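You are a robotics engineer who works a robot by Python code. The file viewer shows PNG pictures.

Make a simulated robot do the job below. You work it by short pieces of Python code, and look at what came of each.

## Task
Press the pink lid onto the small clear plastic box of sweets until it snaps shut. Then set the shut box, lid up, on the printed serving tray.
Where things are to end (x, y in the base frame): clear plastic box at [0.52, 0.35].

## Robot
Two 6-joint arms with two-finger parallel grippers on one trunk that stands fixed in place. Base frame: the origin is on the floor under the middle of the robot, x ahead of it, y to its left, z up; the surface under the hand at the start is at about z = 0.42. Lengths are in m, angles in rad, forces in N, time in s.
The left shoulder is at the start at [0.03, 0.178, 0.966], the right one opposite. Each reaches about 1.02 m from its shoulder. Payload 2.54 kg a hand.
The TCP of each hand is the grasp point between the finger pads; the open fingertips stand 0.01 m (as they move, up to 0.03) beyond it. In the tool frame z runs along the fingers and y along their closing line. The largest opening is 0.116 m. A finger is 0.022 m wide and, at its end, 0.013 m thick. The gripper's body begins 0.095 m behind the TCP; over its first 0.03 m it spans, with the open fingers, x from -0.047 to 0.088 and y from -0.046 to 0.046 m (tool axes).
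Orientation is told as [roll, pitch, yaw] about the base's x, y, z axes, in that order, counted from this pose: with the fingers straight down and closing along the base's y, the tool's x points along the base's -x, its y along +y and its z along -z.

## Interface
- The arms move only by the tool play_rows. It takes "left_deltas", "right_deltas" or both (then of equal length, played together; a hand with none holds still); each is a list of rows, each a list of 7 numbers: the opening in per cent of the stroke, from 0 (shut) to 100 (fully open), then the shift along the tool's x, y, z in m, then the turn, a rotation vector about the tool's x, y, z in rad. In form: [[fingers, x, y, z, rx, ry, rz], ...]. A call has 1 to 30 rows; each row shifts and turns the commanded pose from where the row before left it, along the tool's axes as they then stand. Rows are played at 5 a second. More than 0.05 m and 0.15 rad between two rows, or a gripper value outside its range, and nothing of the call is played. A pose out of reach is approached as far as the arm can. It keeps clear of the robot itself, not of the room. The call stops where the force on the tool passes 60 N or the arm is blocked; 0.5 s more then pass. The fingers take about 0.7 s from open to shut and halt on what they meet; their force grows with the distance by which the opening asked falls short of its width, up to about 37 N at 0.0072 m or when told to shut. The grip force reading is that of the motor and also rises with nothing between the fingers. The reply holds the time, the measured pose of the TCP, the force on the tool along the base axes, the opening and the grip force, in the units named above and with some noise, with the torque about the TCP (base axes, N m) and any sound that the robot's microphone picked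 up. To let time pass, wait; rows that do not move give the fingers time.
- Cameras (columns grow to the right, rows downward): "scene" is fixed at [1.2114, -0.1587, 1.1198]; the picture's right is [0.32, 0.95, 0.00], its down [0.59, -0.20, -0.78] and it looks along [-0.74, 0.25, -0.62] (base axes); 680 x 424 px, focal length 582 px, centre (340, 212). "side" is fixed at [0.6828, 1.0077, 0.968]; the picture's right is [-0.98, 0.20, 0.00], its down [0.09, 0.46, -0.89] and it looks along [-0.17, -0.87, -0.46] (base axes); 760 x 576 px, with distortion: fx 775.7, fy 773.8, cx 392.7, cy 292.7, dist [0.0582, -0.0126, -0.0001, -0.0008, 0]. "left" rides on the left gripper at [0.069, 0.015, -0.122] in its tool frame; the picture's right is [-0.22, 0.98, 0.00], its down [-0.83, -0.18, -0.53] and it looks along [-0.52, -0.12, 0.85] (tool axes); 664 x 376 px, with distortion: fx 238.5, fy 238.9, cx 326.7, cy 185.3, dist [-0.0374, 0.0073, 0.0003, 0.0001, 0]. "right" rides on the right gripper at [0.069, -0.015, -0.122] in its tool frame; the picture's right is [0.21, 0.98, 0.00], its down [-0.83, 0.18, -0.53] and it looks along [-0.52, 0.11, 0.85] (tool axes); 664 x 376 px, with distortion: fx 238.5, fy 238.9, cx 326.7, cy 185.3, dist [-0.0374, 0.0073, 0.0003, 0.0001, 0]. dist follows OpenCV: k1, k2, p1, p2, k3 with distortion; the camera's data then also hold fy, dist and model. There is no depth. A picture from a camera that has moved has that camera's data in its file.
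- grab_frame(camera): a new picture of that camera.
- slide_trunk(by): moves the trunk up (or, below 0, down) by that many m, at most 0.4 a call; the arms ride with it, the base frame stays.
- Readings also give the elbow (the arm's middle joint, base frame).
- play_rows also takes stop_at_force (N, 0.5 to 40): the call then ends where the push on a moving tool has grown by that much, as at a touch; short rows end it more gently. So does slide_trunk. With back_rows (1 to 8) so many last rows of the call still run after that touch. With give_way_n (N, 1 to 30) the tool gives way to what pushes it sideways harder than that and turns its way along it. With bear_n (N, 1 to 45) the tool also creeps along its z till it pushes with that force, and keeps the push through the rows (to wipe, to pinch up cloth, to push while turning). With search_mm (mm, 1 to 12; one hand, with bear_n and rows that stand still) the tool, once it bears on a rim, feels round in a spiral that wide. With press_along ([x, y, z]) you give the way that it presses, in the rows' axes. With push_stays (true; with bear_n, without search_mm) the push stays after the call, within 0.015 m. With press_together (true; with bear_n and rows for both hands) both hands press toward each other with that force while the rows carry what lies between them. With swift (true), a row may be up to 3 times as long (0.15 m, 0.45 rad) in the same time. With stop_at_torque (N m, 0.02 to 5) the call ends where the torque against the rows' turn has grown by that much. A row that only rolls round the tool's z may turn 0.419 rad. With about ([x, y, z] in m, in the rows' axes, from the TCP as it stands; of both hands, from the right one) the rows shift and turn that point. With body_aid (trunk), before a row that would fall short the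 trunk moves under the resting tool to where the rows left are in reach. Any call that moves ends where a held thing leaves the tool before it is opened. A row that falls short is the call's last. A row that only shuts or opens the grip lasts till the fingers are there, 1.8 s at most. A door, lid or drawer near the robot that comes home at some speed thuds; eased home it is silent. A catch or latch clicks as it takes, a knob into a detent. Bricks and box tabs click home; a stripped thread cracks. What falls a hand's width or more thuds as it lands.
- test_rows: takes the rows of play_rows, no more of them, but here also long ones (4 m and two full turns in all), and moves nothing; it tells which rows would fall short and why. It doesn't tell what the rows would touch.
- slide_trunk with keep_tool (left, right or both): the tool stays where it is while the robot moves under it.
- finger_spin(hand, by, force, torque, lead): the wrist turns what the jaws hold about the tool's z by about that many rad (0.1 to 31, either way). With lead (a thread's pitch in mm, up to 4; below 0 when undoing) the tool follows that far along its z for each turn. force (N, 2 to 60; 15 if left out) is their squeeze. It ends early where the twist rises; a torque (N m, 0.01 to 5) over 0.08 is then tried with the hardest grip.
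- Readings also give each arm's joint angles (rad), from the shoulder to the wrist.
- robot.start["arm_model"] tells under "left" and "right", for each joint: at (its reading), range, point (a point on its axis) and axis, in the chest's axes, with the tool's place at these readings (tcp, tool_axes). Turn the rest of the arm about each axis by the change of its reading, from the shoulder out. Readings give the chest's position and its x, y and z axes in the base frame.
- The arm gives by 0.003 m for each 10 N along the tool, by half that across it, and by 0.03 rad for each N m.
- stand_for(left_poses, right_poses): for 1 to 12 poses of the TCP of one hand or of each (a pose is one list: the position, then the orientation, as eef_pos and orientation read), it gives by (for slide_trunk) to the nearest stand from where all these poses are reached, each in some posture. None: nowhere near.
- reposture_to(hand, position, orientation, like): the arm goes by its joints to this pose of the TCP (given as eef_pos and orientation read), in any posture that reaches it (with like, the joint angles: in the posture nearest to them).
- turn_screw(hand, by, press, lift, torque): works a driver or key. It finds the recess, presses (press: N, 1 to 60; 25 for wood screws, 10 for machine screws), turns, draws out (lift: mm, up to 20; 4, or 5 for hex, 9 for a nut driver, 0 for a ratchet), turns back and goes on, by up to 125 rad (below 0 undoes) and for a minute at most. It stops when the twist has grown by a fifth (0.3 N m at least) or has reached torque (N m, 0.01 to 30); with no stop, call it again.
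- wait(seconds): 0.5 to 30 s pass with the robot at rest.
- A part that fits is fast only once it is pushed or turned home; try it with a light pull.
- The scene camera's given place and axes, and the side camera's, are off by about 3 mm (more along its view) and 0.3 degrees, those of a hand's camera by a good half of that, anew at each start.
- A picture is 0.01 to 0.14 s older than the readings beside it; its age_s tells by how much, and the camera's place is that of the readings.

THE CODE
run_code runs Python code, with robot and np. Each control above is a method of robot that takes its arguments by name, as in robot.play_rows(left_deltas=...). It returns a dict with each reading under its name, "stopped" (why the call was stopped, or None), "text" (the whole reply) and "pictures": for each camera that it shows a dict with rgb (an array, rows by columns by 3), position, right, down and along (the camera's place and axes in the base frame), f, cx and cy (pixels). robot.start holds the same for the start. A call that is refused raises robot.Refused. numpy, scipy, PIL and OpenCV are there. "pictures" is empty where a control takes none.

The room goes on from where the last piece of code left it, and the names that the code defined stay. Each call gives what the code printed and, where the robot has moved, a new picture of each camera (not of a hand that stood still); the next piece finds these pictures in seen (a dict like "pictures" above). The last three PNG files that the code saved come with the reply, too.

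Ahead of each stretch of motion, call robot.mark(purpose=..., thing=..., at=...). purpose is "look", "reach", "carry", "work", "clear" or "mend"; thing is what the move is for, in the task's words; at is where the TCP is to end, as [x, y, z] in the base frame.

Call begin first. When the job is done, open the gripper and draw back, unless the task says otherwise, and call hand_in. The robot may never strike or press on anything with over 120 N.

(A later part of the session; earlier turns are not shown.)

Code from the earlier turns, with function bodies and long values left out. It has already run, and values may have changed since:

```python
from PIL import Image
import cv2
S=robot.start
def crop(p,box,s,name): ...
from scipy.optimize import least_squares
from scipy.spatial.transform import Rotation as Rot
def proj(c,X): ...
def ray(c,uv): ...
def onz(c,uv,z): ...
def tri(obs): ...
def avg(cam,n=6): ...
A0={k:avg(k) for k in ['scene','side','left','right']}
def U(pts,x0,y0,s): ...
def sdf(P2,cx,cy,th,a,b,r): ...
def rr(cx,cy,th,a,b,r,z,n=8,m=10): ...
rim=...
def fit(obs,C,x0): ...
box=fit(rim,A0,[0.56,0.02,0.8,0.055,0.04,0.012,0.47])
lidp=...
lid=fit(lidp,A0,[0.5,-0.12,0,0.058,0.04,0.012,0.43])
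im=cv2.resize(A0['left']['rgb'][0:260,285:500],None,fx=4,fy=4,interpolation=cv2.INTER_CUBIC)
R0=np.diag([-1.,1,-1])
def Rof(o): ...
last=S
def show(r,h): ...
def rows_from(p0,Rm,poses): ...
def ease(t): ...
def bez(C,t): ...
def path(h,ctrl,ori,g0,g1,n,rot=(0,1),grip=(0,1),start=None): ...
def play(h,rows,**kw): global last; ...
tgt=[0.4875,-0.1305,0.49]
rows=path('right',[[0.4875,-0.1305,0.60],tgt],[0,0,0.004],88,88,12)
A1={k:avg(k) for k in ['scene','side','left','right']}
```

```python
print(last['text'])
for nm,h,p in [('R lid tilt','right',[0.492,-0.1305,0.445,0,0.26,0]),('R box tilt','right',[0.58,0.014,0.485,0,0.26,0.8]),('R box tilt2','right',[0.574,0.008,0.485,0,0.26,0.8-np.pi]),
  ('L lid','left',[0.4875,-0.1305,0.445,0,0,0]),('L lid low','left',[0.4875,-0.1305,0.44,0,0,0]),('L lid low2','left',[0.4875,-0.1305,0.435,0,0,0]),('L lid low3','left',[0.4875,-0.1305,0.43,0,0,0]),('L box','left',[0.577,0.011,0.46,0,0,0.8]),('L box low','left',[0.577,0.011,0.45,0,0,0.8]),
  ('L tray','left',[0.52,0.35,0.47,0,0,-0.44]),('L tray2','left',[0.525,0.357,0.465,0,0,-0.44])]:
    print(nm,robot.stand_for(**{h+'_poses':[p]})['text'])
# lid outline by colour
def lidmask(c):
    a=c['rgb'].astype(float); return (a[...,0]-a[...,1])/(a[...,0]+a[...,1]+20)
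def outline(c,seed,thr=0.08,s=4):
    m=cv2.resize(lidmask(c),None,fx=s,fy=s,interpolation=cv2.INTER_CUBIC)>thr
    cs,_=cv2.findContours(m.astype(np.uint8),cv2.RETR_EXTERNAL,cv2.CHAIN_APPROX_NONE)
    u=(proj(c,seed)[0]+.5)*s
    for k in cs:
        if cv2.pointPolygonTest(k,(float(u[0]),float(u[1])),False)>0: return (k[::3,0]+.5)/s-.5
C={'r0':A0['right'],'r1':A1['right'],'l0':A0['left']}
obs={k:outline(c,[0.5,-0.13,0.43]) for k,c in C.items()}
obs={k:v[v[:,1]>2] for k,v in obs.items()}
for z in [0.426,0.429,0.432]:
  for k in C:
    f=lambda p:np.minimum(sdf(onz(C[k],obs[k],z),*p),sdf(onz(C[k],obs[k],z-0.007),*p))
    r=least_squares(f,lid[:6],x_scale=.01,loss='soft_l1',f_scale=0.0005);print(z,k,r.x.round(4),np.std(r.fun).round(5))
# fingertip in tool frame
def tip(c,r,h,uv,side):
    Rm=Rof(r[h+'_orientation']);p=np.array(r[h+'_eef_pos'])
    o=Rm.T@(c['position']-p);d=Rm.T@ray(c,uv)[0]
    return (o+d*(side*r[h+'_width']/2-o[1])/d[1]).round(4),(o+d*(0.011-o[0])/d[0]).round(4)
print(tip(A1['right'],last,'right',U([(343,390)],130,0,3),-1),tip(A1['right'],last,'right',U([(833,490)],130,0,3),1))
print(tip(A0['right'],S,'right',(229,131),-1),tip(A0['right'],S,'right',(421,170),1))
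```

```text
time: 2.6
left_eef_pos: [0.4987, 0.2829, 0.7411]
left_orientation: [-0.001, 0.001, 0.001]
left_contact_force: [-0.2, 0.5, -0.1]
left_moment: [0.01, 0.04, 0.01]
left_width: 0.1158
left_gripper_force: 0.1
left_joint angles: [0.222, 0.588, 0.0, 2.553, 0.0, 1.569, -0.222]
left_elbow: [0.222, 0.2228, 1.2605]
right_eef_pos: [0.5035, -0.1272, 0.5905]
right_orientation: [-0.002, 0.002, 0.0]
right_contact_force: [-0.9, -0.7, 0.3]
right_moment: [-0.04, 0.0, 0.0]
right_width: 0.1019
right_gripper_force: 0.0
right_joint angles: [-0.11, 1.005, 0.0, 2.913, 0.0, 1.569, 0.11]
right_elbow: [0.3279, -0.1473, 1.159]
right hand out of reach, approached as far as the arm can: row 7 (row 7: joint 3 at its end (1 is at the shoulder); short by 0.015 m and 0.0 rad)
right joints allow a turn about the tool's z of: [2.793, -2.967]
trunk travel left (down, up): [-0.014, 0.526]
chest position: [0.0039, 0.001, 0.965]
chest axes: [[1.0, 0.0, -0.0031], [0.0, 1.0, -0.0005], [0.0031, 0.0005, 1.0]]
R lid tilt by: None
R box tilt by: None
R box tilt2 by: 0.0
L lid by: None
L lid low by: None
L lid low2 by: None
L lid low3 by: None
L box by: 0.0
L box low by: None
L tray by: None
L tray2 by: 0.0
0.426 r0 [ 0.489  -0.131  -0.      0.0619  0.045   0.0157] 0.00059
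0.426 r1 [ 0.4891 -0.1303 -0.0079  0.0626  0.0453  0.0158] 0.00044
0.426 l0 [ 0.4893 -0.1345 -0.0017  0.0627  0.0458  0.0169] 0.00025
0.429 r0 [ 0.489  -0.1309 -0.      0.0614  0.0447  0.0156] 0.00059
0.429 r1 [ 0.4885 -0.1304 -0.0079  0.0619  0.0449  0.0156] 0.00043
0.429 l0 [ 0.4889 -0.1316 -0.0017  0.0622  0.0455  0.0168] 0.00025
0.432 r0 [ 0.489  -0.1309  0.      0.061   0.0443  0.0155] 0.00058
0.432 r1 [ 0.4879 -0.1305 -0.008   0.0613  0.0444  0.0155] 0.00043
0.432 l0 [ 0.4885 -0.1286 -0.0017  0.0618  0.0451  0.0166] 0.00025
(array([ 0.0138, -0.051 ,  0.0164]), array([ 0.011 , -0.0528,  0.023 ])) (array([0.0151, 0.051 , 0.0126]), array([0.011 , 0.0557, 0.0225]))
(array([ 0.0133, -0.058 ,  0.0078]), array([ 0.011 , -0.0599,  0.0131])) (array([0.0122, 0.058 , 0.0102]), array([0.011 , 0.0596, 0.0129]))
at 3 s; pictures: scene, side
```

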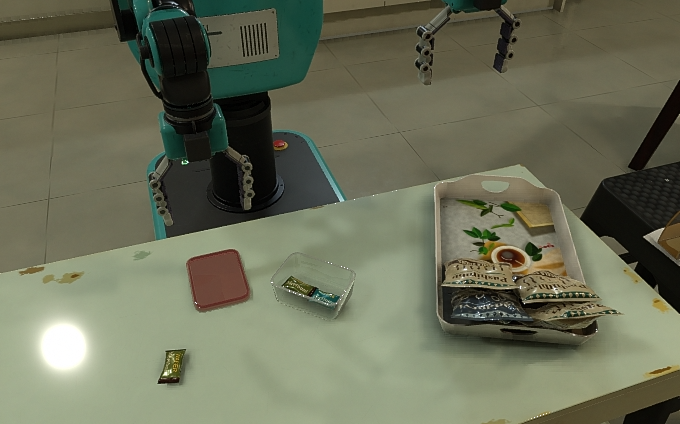

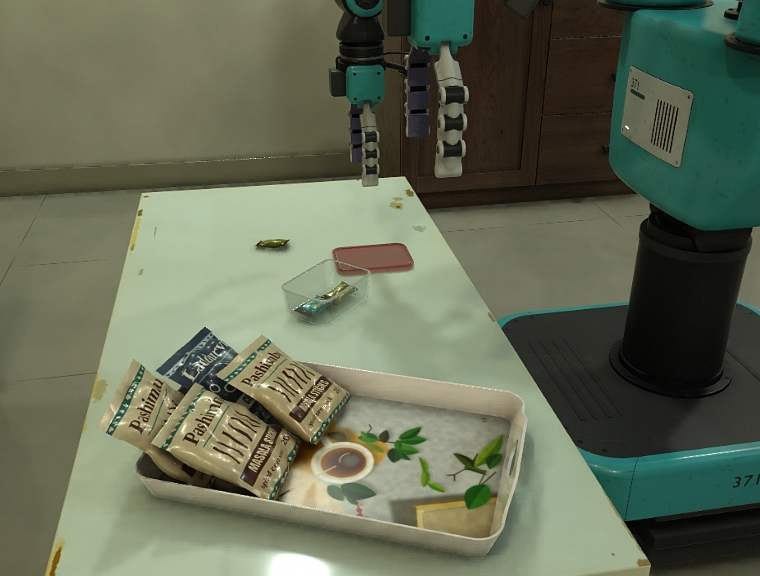

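```python
def ok(h,p): return 'None' not in robot.stand_for(**{h+'_poses':[list(map(float,p))]})['text']
def zmin(h,x,y,o,lo=0.40,hi=0.62):
    if not ok(h,[x,y,hi]+o): return None
    for _ in range(8):
        m=(lo+hi)/2
        if ok(h,[x,y,m]+o): hi=m
        else: lo=m
    return round(hi,4), robot.stand_for(**{h+'_poses':[[x,y,hi]+o]})['text']
print('L lid',zmin('left',0.4885,-0.1305,[0,0,0]))
print('L lid tilt out',zmin('left',0.4885,-0.1305,[0,-0.1,0]))
print('L box',zmin('left',0.577,0.011,[0,0,0.8]))
print('L tray',zmin('left',0.52,0.35,[0,0,-0.44]),zmin('left',0.525,0.357,[0,0,-0.44]))
print('R box',zmin('right',0.577,0.011,[0,0,0.8]))
for th in [0.26,0.3,0.35]:
    print(th,'R lid',zmin('right',0.4885+0.015*np.sin(th),-0.1305,[0,th,0]),'box',zmin('right',0.58,0.014,[0,th,0.8]),zmin('right',0.574,0.008,[0,th,0.8-np.pi]))
```

```text
L lid None
L lid tilt out None
L box (0.4559, 'by: 0.0')
L tray (0.473, 'by: 0.0') (0.4421, 'by: 0.0')
R box (0.4567, 'by: 0.0')
0.26 R lid (0.4481, 'by: 0.0') box (0.498, 'by: 0.0') (0.4808, 'by: 0.0')
0.3 R lid (0.4533, 'by: 0.0') box (0.5066, 'by: 0.0') (0.5152, 'by: 0.0')
0.35 R lid (0.461, 'by: 0.0') box (0.5186, 'by: 0.0') (0.5478, 'by: 0.0')
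at 3 s; pictures: scene, side
```

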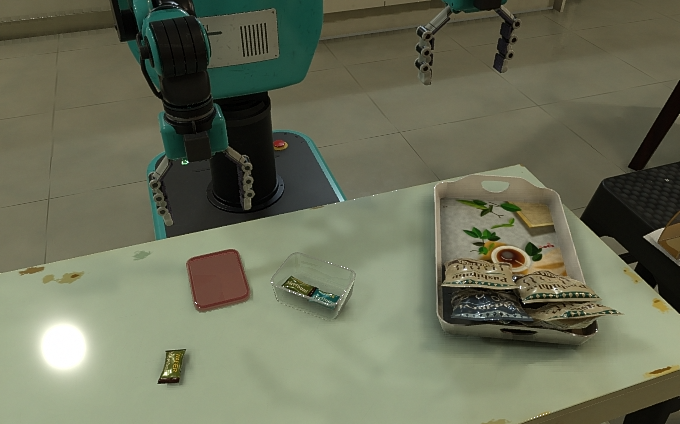

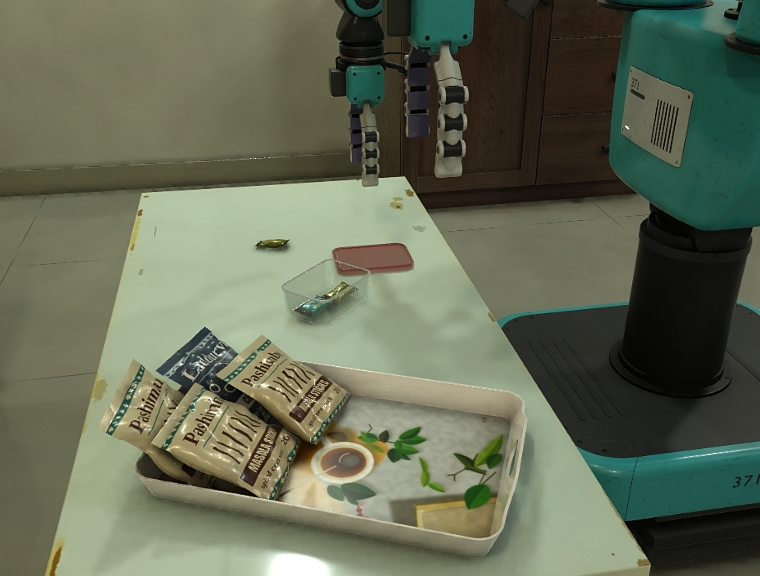

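```python
for y in [0.05,0.08,0.10,0.12,0.1325,0.15]:
    print('R mirror',y,[ok('right',[0.4885,y,z,0,0,0]) for z in (0.44,0.445,0.45,0.46,0.5,0.6)],[ok('right',[0.4885,y,z,0,0,1.57]) for z in (0.46,0.6)])
for y in [0.0,-0.03,-0.05,-0.08,-0.10,-0.1305]:
    print('L',y,[ok('left',[0.53,y,z,0,0,0]) for z in (0.47,0.5,0.6)])
def tst(h,p,o,g=88):
    rows=rows_from(last[h+'_eef_pos'],Rof(last[h+'_orientation']),[(np.array(a,float),Rof(b),g) for a,b in zip(p,o)])
    return robot.test_rows(**{h+'_deltas':rows})['text']
print(tst('right',[[0.56,0.0,0.55],[0.4885,0.1325,0.47]],[[0,0,0]]*2))
print(tst('left',[[0.56,0.05,0.6],[0.4885,-0.1305,0.47]],[[0,0,0]]*2))
rl=rows_from(last['left_eef_pos'],Rof([0,0,0]),[(np.array(a),Rof([0,0,0]),88) for a in ([0.5,0.27,0.74],[0.56,0.05,0.6],[0.4885,-0.1305,0.5],[0.4885,-0.1305,0.46],[0.4885,-0.1305,0.42])])
rq=rows_from(last['right_eef_pos'],Rof([0,0,0]),[(np.array([0.47,-0.40,0.66]),Rof([0,0,0]),88)]*5)
print(robot.test_rows(left_deltas=rl,right_deltas=rq)['text'])
```

```text
R mirror 0.05 [False, False, False, False, False, True] [False, True]
R mirror 0.08 [True, True, True, True, True, True] [True, True]
R mirror 0.1 [False, True, True, True, True, True] [True, True]
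R mirror 0.12 [False, False, True, True, True, True] [True, True]
R mirror 0.1325 [False, False, True, True, True, True] [True, True]
R mirror 0.15 [False, False, False, True, True, True] [True, True]
L 0.0 [True, True, True]
L -0.03 [True, True, True]
L -0.05 [False, False, True]
L -0.08 [False, False, False]
L -0.1 [False, False, False]
L -0.1305 [False, False, False]
every row is in reach
left hand would fall short: row 2 (row 2: the arm would meet the other arm; short by 0.114 m and 0.0 rad; no clear posture reaches the last pose from here; with body_aid the robot looks for a place from which the rows are in reach)
left hand would fall short: row 5 (row 5: joint 2 at its end (1 is at the shoulder); short by 0.027 m and 0.0 rad; no clear posture reaches the last pose from here; with body_aid the robot looks for a place from which the rows are in reach)
at 3 s; pictures: scene, side
```

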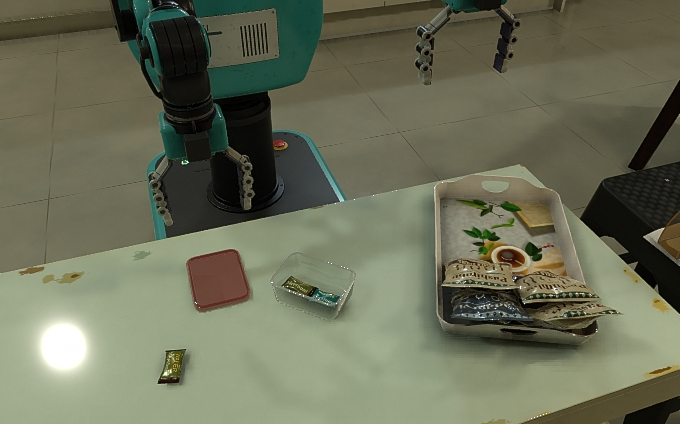

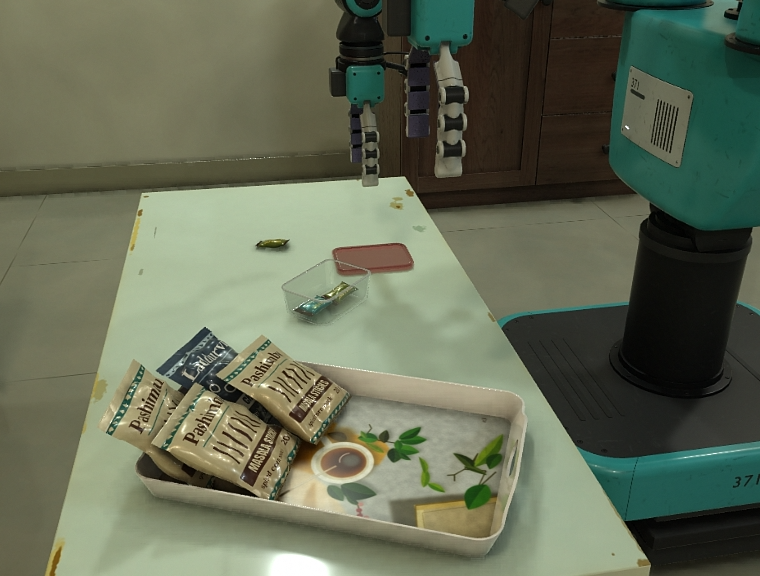

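```python
def go(rl=None,rr_=None,**kw):
    global last
    a={}
    if rl is not None:a['left_deltas']=rl
    if rr_ is not None:a['right_deltas']=rr_
    t=robot.test_rows(**a)['text']
    if 'every row is in reach' not in t: raise RuntimeError(t)
    last=robot.play_rows(**a,**kw); show(last,'left' if rl is not None else 'right'); return last
robot.mark(purpose='reach',thing='pink lid',at=[0.4885,-0.1305,0.443])
last=robot.slide_trunk(by=-0.014); print(last['text'])
rl=path('left',[[0.56,0.16,0.66],[0.555,0.015,0.565]],[0,0,0],100,100,12)
rq=path('right',[[0.51,-0.26,0.63],[0.47,-0.39,0.66]],[0,0,0],88,88,12)
go(rl,rq)
A2={k:avg(k) for k in ['scene','side','left']}; r2=last
crop(A2['left'],(230,50,450,250),6,'a.png')
```

```text
time: 3.5
left_eef_pos: [0.4981, 0.2848, 0.728]
left_orientation: [0.0, 0.001, 0.001]
left_contact_force: [-0.1, 0.6, 0.8]
left_moment: [-0.01, -0.03, 0.02]
left_width: 0.1158
left_gripper_force: 0.0
left_joint angles: [0.222, 0.586, 0.0, 2.552, 0.0, 1.569, -0.222]
left_elbow: [0.2224, 0.2203, 1.2478]
right_eef_pos: [0.5018, -0.1258, 0.5778]
right_orientation: [-0.002, 0.002, 0.0]
right_contact_force: [0.6, 0.3, 0.1]
right_moment: [-0.03, 0.02, 0.02]
right_width: 0.1019
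right_gripper_force: 0.0
right_joint angles: [-0.108, 1.004, 0.0, 2.909, 0.0, 1.569, 0.11]
right_elbow: [0.3243, -0.1438, 1.1418]
trunk travel left (down, up): [0.0, 0.54]
chest position: [0.0016, 0.0005, 0.9512]
chest axes: [[1.0, 0.0, -0.003], [0.0, 1.0, -0.0005], [0.003, 0.0005, 1.0]]
t 7.1 stopped None
  eef_pos [0.5538, 0.0141, 0.5652]
  orientation [0.0, 0.001, 0.001]
  contact_force [0.0, 0.5, 0.0]
  moment [0.01, -0.01, 0.03]
  width 0.1158
  gripper_force 0.1
  > left joints allow a turn about the tool's z of: [3.316, -2.618]
  > right joints allow a turn about the tool's z of: [3.316, -2.443]
at 7 s; pictures: scene, right, left, side, a.png
```

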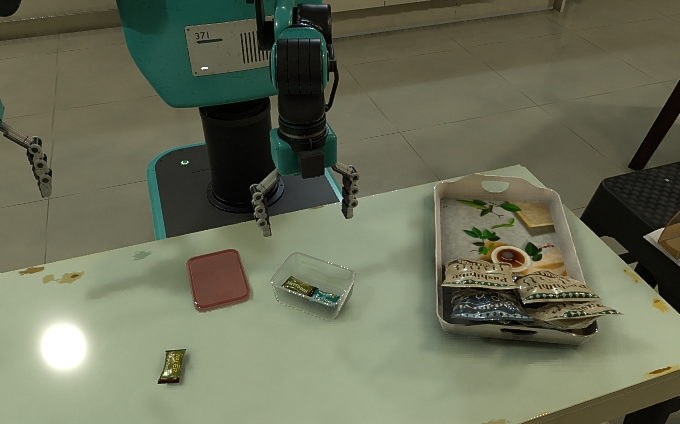

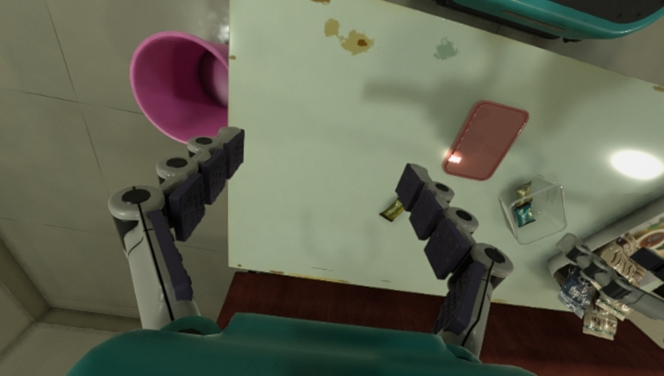

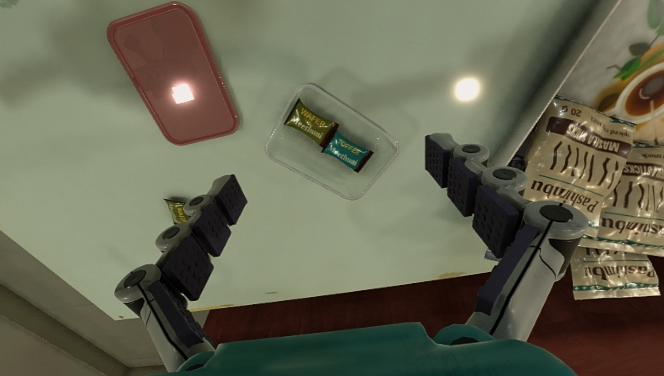

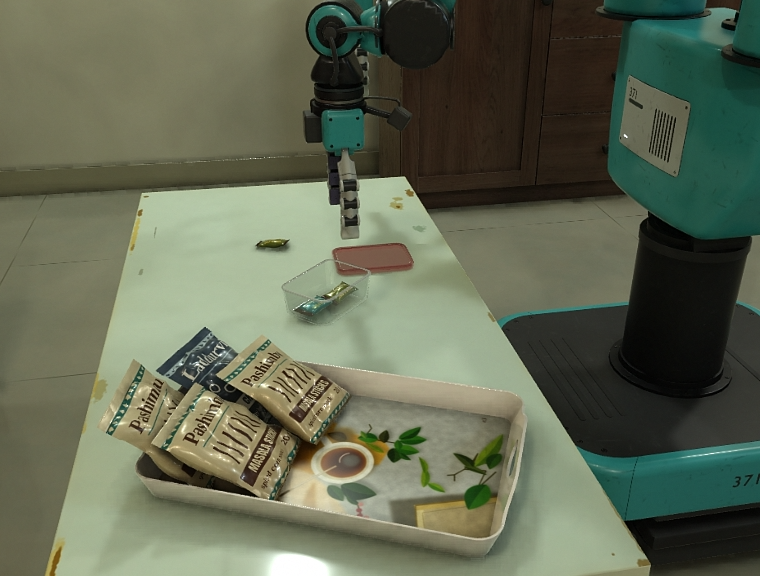

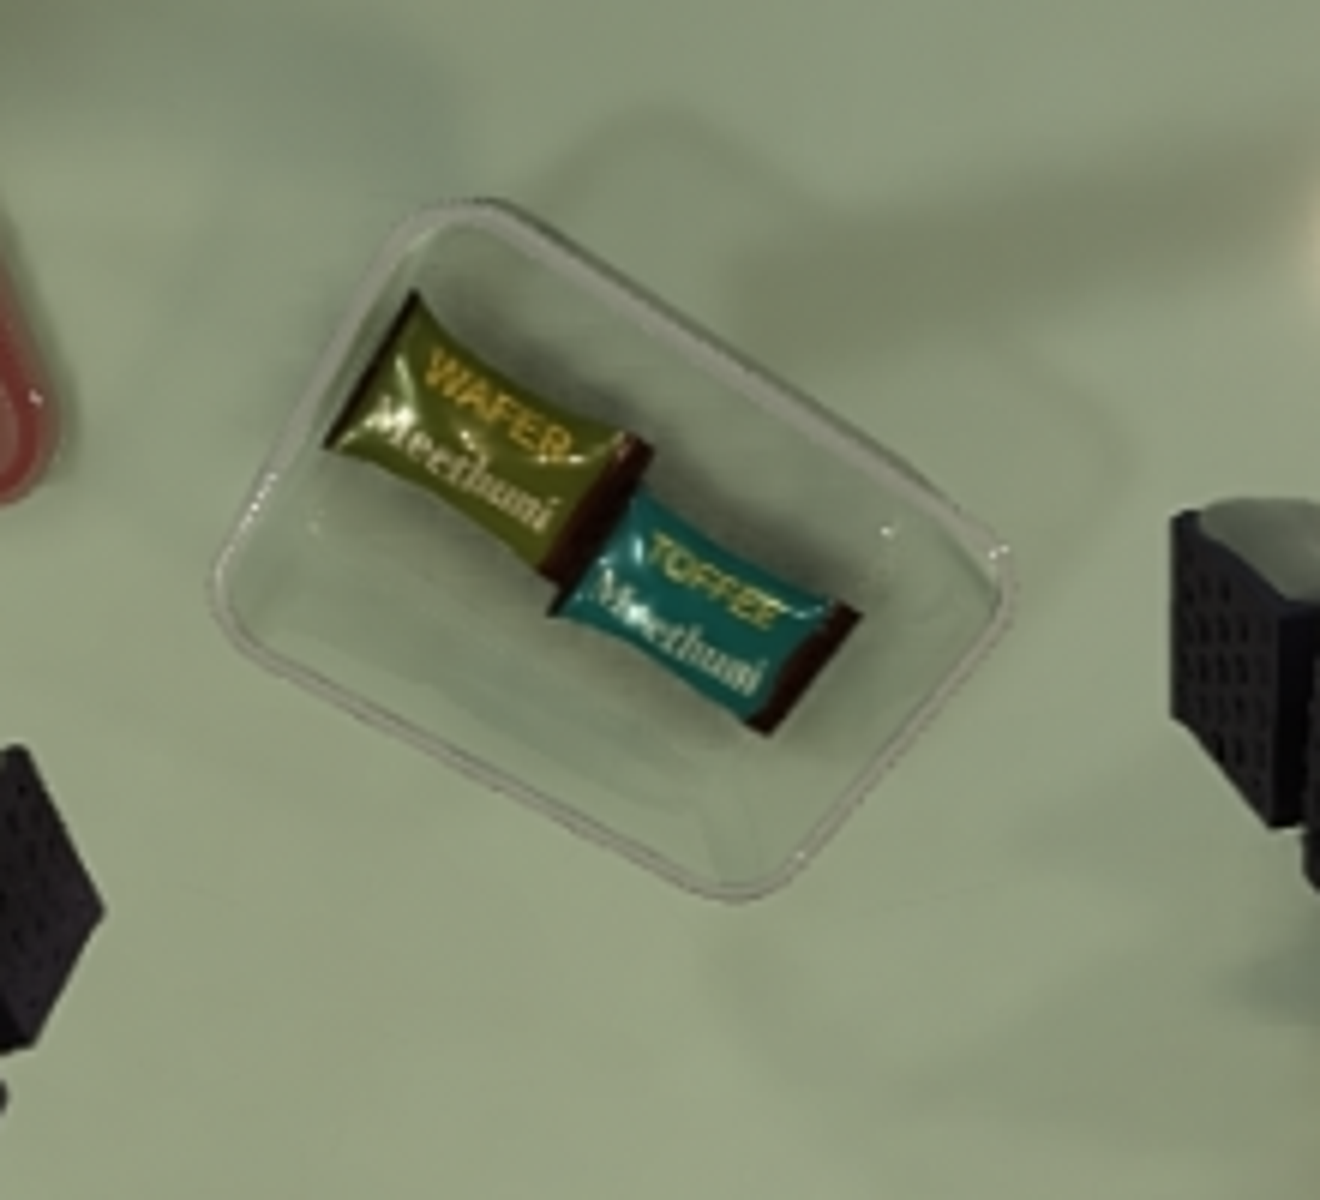

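```python
rim2=U([(216,585),(230,550),(268,480),(320,385),(375,280),(405,230),(440,210),(485,210),(520,228),(620,290),(750,375),(860,455),(950,520),(995,555),(1007,585),(995,618),(940,690),(870,775),(803,857),(770,886),(735,896),(695,884),(600,838),(480,775),(350,708),(260,660),(228,630)],230,50,6)
C={'l0':A0['left'],'l2':A2['left'],'r0':A0['right']}
box=fit({'l0':rim['left'],'l2':rim2},C,box)
boxb=fit({'l0':rim['left'],'l2':rim2,'r0':rim['right']},C,box)
def topview(c,cx,cy,th,z,W=0.08,H=0.06,res=0.000125):
    xs=np.arange(-W,W,res);ys=np.arange(H,-H,-res);X,Y=np.meshgrid(xs,ys);co,s=np.cos(th),np.sin(th)
    Pw=np.c_[(cx+co*X-s*Y).ravel(),(cy+s*X+co*Y).ravel(),np.full(X.size,z)]
    u=proj(c,Pw).reshape(*X.shape,2).astype(np.float32)
    return cv2.remap(c['rgb'],u[...,0],u[...,1],cv2.INTER_CUBIC)
def tv(c,p,name,gain=2):
    im=topview(c,p[0],p[1],p[2],p[6]); im=np.clip((im.astype(float)-np.median(im))*gain+128,0,255).astype(np.uint8)
    for q in rr(0,0,0,*p[3:6],0): cv2.circle(im,(int((q[0]+.08)/.000125),int((.06-q[1])/.000125)),2,(0,0,255),-1)
    Image.fromarray(im).save(name)
tv(A2['left'],box,'a.png')
o2=outline(A2['left'],[0.47,-0.13,0.43]); 
CL={'l0':A0['left'],'l2':A2['left'],'r0':A0['right'],'r1':A1['right']}; obs['l2']=o2
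def lidfit(obs,CL,h=0.007,x0=None):
    f=lambda p:np.concatenate([np.minimum(sdf(onz(CL[k],obs[k],p[6]),*p[:6]),sdf(onz(CL[k],obs[k],p[6]-h),*p[:6])) for k in obs])
    r=least_squares(f,lid if x0 is None else x0,x_scale=.01,loss='soft_l1',f_scale=0.0005);print(list(obs),r.x.round(4),np.std(r.fun).round(5));return r.x
lid=lidfit(obs,CL); lidfit({k:obs[k] for k in ['l0','l2']},CL)
rl=path('left',[[0.51,-0.10,0.55],[0.4885,-0.1305,0.485]],[0,0,0],100,89,9,grip=(0,0.5))
go(rl)
A3={k:avg(k) for k in ['scene','side','left','right']}; r3=last
CL['l3']=A3['left'];obs['l3']=outline(A3['left'],[0.47,-0.13,0.43])
crop(A3['left'],(170,0,520,280),4,'b.png')
crop(A3['side'],(310,190,440,300),9,'c.png')
```

```text
[0.5761 0.0144 0.7922 0.0561 0.0405 0.0125 0.4731] 45.39028490616889 rms 0.0005962602856702811
   l0 [0.5786 0.0162 0.7877 0.0587 0.0404] 0.00048
   l2 [0.5758 0.0144 0.7922 0.0562 0.0405] 0.00041
[0.5785 0.0121 0.7895 0.0585 0.0412 0.0139 0.4672] 45.23542497460731 rms 0.0016443623724674795
   l0 [0.581  0.012  0.7886 0.0599 0.0411] 0.00045
   l2 [0.5784 0.014  0.792  0.0579 0.0418] 0.00044
   r0 [0.5777 0.0101 0.7915 0.0596 0.04  ] 0.0006
['r0', 'r1', 'l0', 'l2'] [ 0.4884 -0.1304 -0.004   0.0622  0.0449  0.0156  0.4293] 0.00084
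['l0', 'l2'] [ 0.4879 -0.1264  0.0007  0.0618  0.0447  0.0167  0.4343] 0.00026
t 10.0 stopped None
  eef_pos [0.4891, -0.1301, 0.4867]
  orientation [0.002, 0.004, -0.001]
  contact_force [-0.9, 0.1, 0.6]
  moment [0.01, 0.04, -0.01]
  width 0.1049
  gripper_force 0.0
  > left joints allow a turn about the tool's z of: [3.491, -2.269]
at 10 s; pictures: scene, left, side, a.png, b.png, c.png
```

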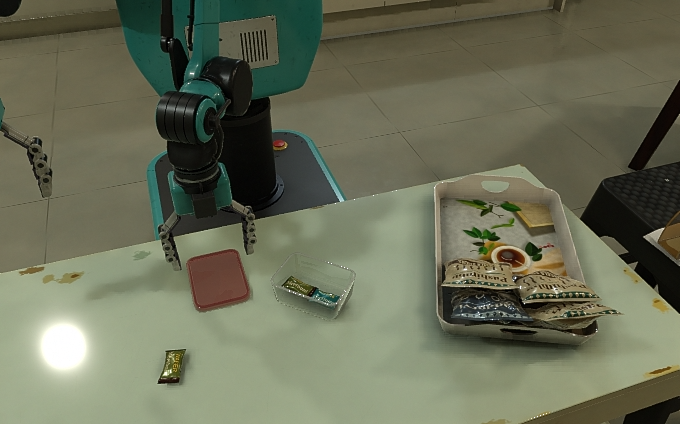

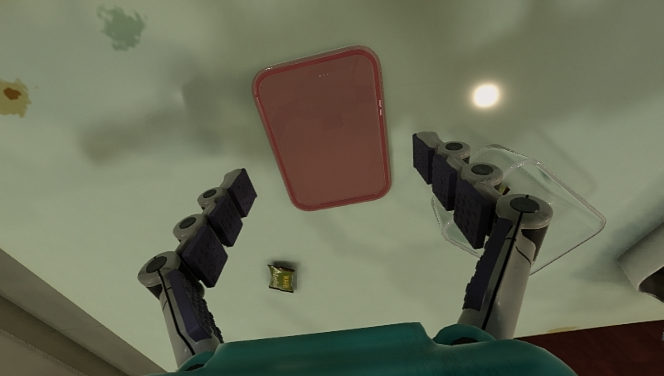

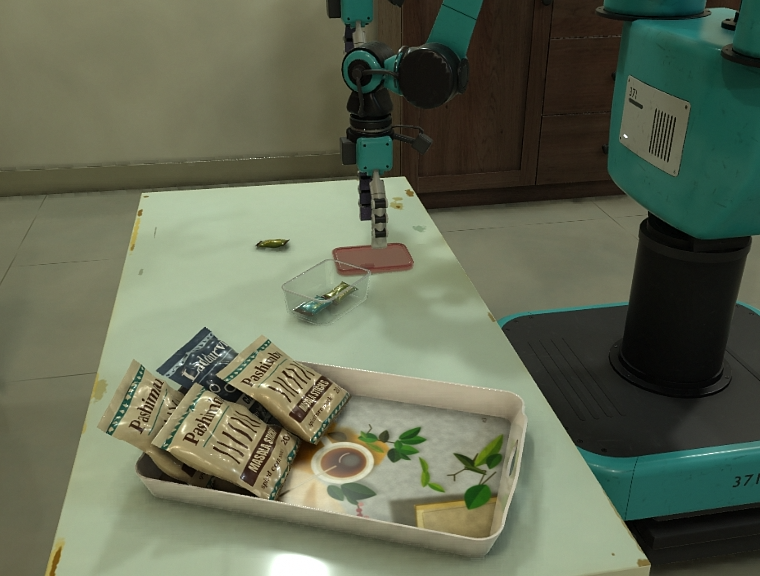

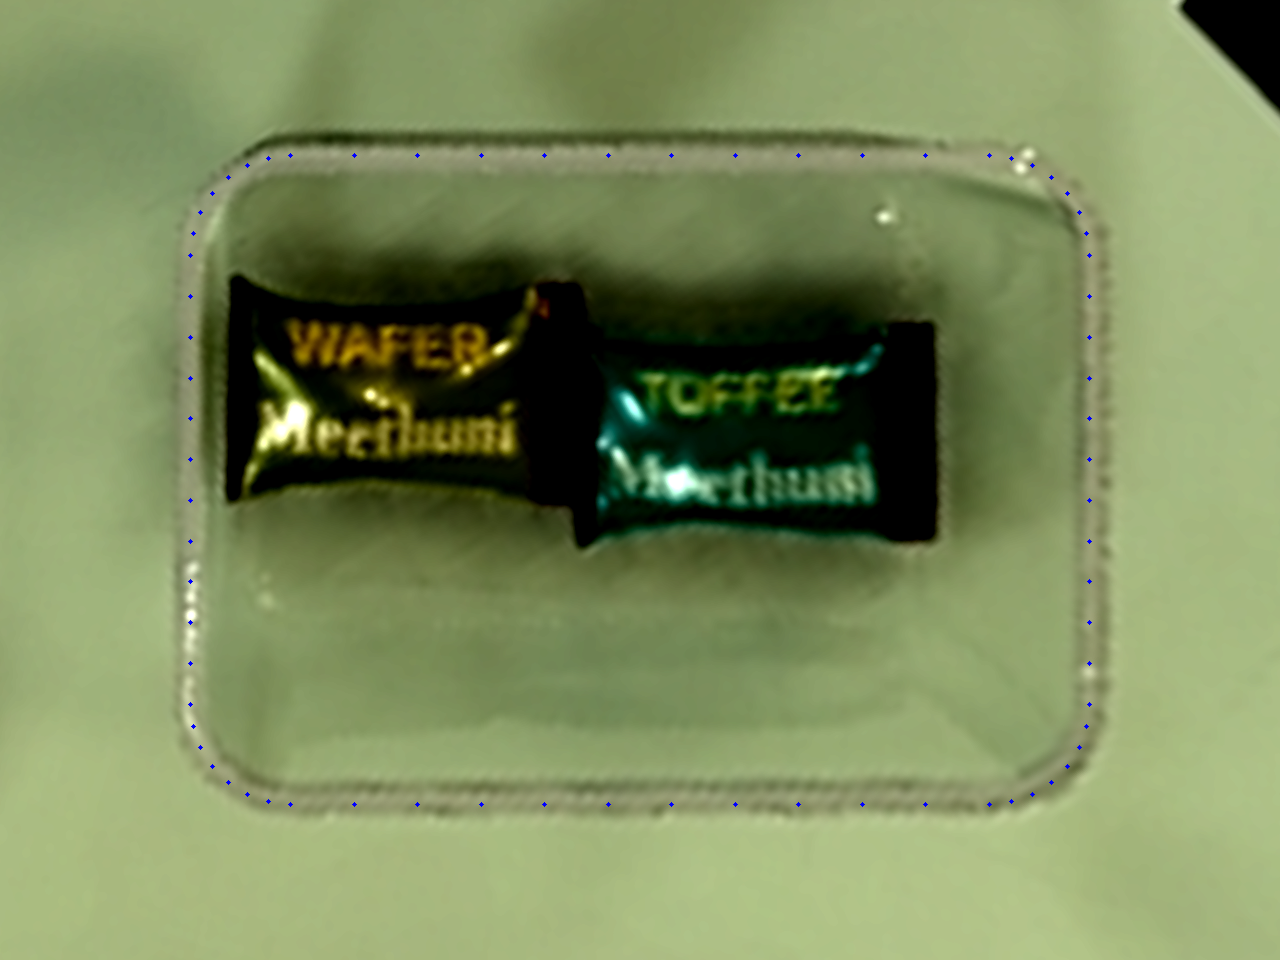

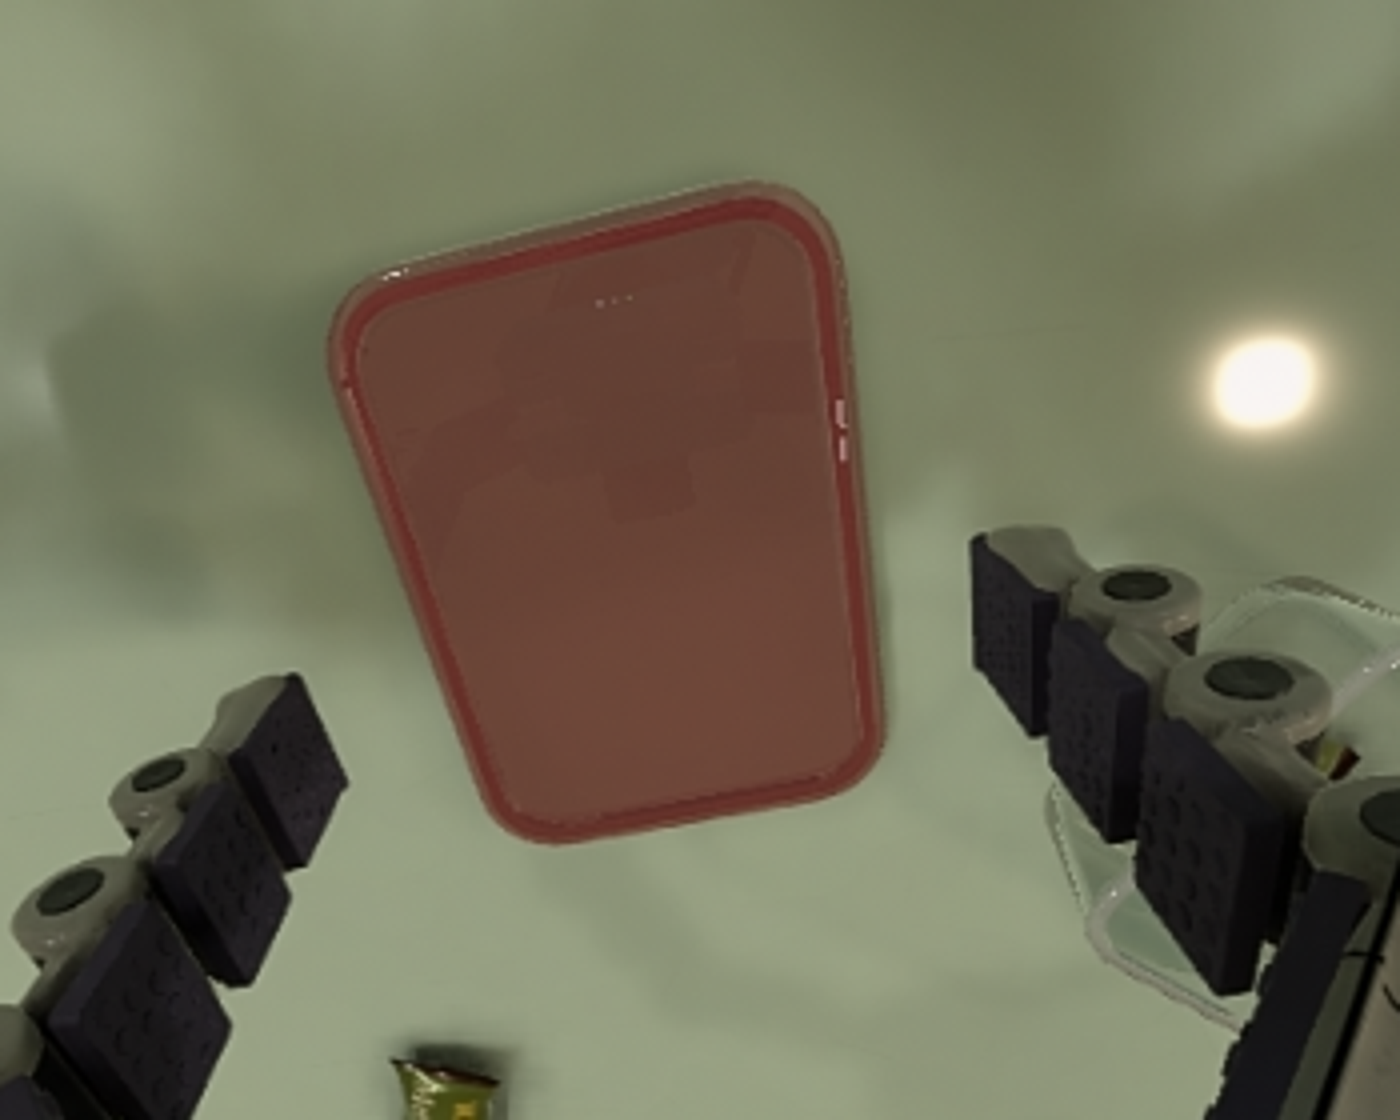

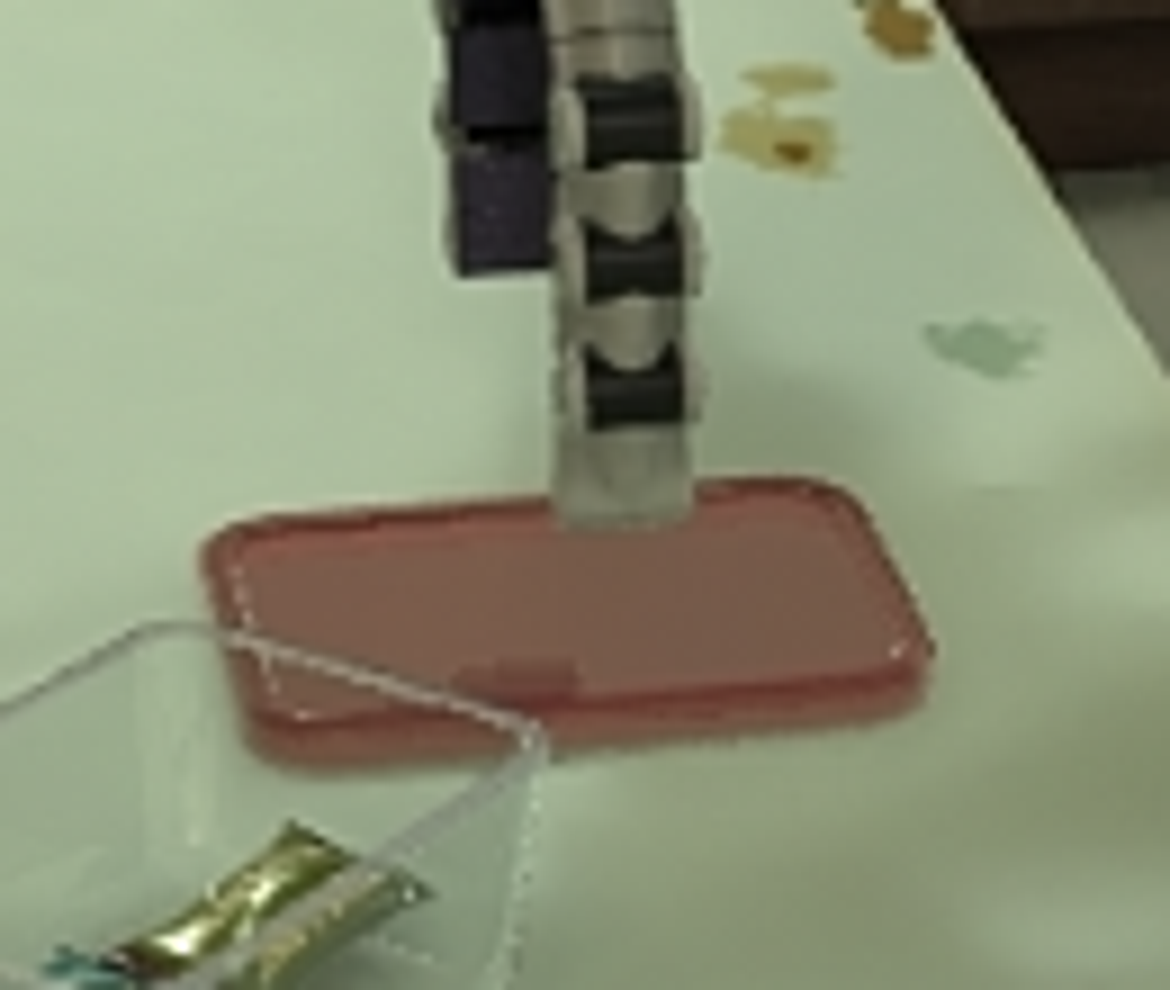

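```python
obs['l3']=outline(A3['left'],[0.47,-0.13,0.43],thr=0.04)
lidfit({k:obs[k] for k in ['l0','l2','l3']},CL);lidfit({k:obs[k] for k in ['l2','l3']},CL);lidfit(obs,CL)
def toolcam(c,r):
    Rm=Rof(r['left_orientation']);p=np.array(r['left_eef_pos']);d=dict(c)
    d['position']=Rm.T@(c['position']-p)
    for k in ['right','down','along']: d[k]=Rm.T@c[k]
    return d
ct=toolcam(A3['left'],r3);print(ct['position'])
tp=U([(300,675),(349,783),(970,538),(974,668)],170,0,4)
def f(p):
    w=r3['left_width']/2
    X=np.array([[p[3],-w,0],[-p[3],-w,0],[p[3],w,0],[-p[3],w,0]])+p[:3]
    return (proj(ct,X)-tp).ravel()
r=least_squares(f,[0,0,0.015,0.011]);print(r.x.round(4),r.fun.round(1))
# side camera: fingertip vs lid bottom
c=A3['side']
def ony(c,uv,y):
    d=ray(c,uv); return c['position']+d*((y-c['position'][1])/d[:,1:2])
print('far tip',ony(c,U([(555,272)],310,190,9),-0.1301-0.0524),'near tip',ony(c,U([(625,528)],310,190,9),-0.1301+0.0524+0.008))
print('lid near top/bottom',ony(c,U([(590,700),(590,752)],310,190,9),-0.1305+0.0445),'far top',ony(c,U([(520,498)],310,190,9),-0.1305-0.044))
crop(A3['left'],(420,130,620,290),6,'a.png')
crop(A3['right'],(430,90,590,255),7,'b.png')
```

```text
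['l0', 'l2', 'l3'] [ 0.4892 -0.1299 -0.0014  0.0623  0.0457  0.0163  0.4304] 0.00107
['l2', 'l3'] [ 0.4904 -0.1302 -0.0024  0.0632  0.0462  0.0165  0.4293] 0.0012
['r0', 'r1', 'l0', 'l2', 'l3'] [ 0.4887 -0.13   -0.0028  0.062   0.0453  0.016   0.4303] 0.00116
[ 0.06989991  0.01347361 -0.12149467]
[ 0.0004 -0.0004  0.0121  0.0108] [-0.1 -0.1  0.1  0.3 -0.   0.1  0.  -0.3]
far tip [[ 0.480904   -0.1825      0.47358909]] near tip [[ 0.48848482 -0.0697      0.47212609]]
lid near top/bottom [[ 0.4921031  -0.086       0.4318754 ]
 [ 0.49221445 -0.086       0.4216394 ]] far top [[ 0.48952602 -0.1745      0.43183879]]
at 10 s; pictures: a.png, b.png
```

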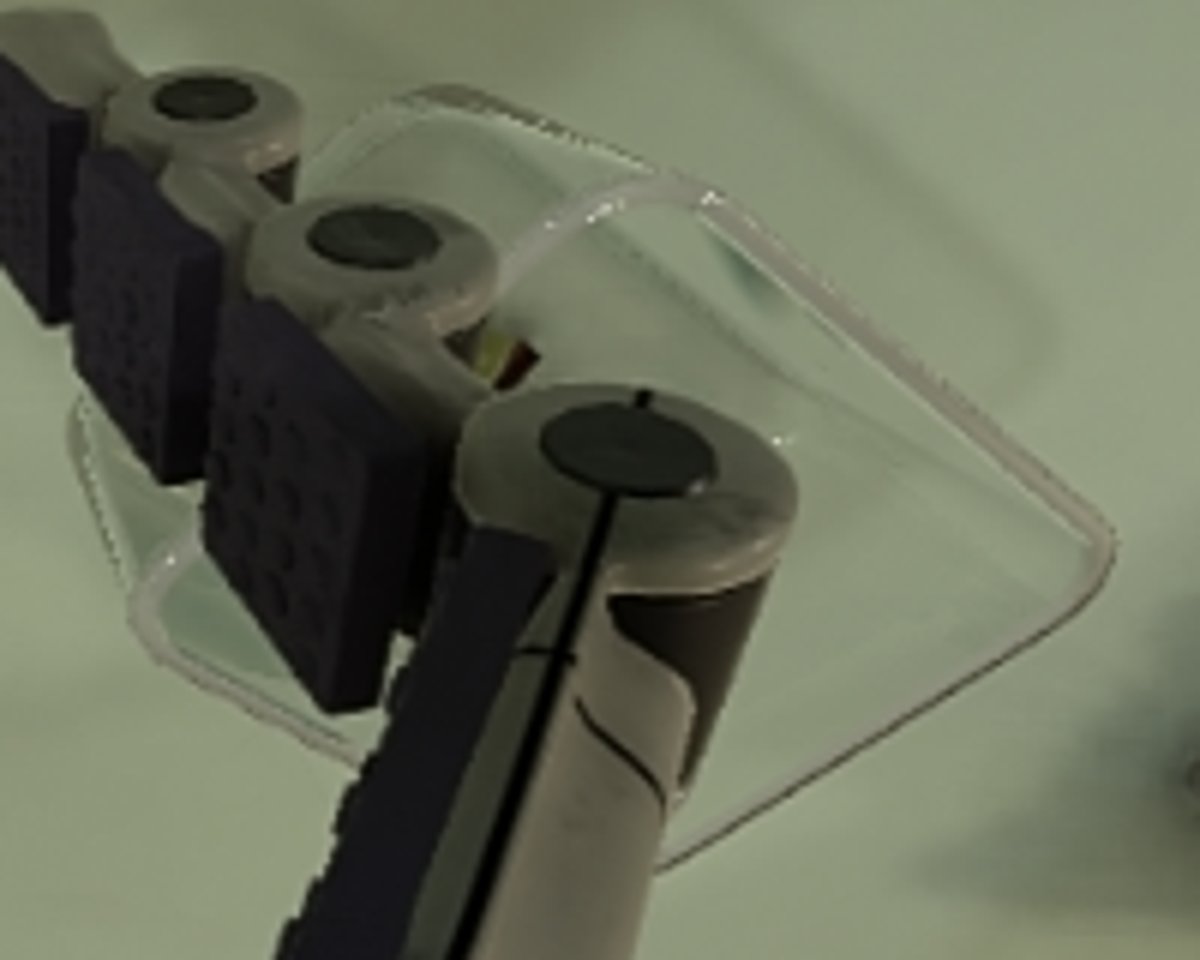

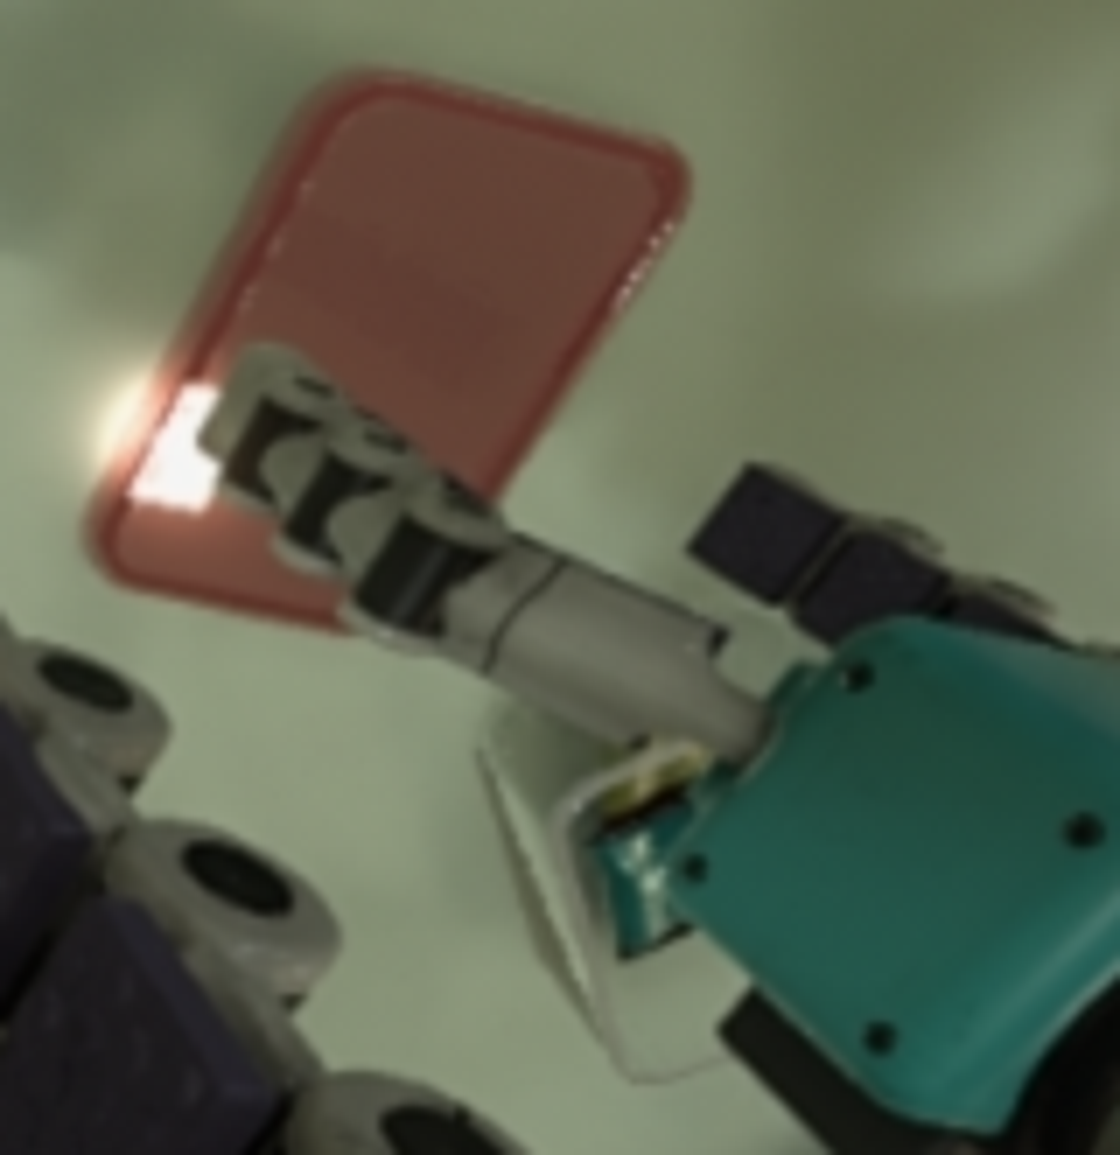

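```python
def now(n=5):
    global last
    rs=[robot.grab_frame(camera='left') for _ in range(n)]
    if 'left_eef_pos' not in rs[0]: print('no readings'); return last
    d=dict(rs[-1])
    for k in ['left_eef_pos','left_orientation','left_contact_force','left_moment']: d[k]=np.mean([r[k] for r in rs],0).round(4)
    last=d; print('now',d['left_eef_pos'],d['left_orientation'],d['left_contact_force'],d['left_moment'],d['left_width']); return d
r3=now(); print(toolcam(A3['left'],r3)['position'])
rim3=U([(520,255),(560,225),(610,203),(660,186),(710,200),(800,277),(900,363),(1000,452),(1085,520),(1105,550),(1080,595),(1000,652),(850,748),(700,845),(340,750),(250,703),(170,655),(142,615),(172,560)],420,130,6)
C['l3']=A3['left']
box=fit({'l2':rim2,'l3':rim3},C,box);fit({'l0':rim['left'],'l2':rim2,'l3':rim3},C,box)
robot.mark(purpose='reach',thing='pink lid',at=[0.4888,-0.130,0.4412])
go(path('left',[[0.4888,-0.130,0.4412]],[0,0,-0.002],89,89,6))
r4=now()
A4={k:avg(k) for k in ['scene','side','left','right']}
crop(A4['left'],(170,0,520,280),4,'a.png')
crop(A4['side'],(310,190,440,300),9,'b.png')
crop(A4['scene'],(160,215,290,330),9,'c.png')
```

```text
no readings
[ 0.06989991  0.01347361 -0.12149467]
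[0.5798 0.0132 0.7971 0.058  0.0414 0.0134 0.4667] 45.67149842599267 rms 0.001380421950197221
   l2 [0.5786 0.0139 0.7921 0.058  0.0418] 0.00043
   l3 [0.5817 0.0121 0.7937 0.0582 0.0413] 0.00031
[0.5793 0.0125 0.795  0.0579 0.0412 0.0133 0.4677] 45.55103479801321 rms 0.001406703103939732
   l0 [0.5808 0.0123 0.7881 0.0597 0.041 ] 0.00046
   l2 [0.5782 0.014  0.7921 0.0577 0.0416] 0.00043
   l3 [0.5805 0.0112 0.7937 0.0579 0.041 ] 0.00031
t 11.6 stopped None
  eef_pos [0.4896, -0.132, 0.4403]
  orientation [0.001, -0.004, 0.0]
  contact_force [0.2, -0.6, 1.3]
  moment [0.0, 0.03, 0.0]
  width 0.1049
  gripper_force 0.1
  > left joints allow a turn about the tool's z of: [3.491, -2.269]
no readings
at 12 s; pictures: scene, left, side, a.png, b.png, c.png
```

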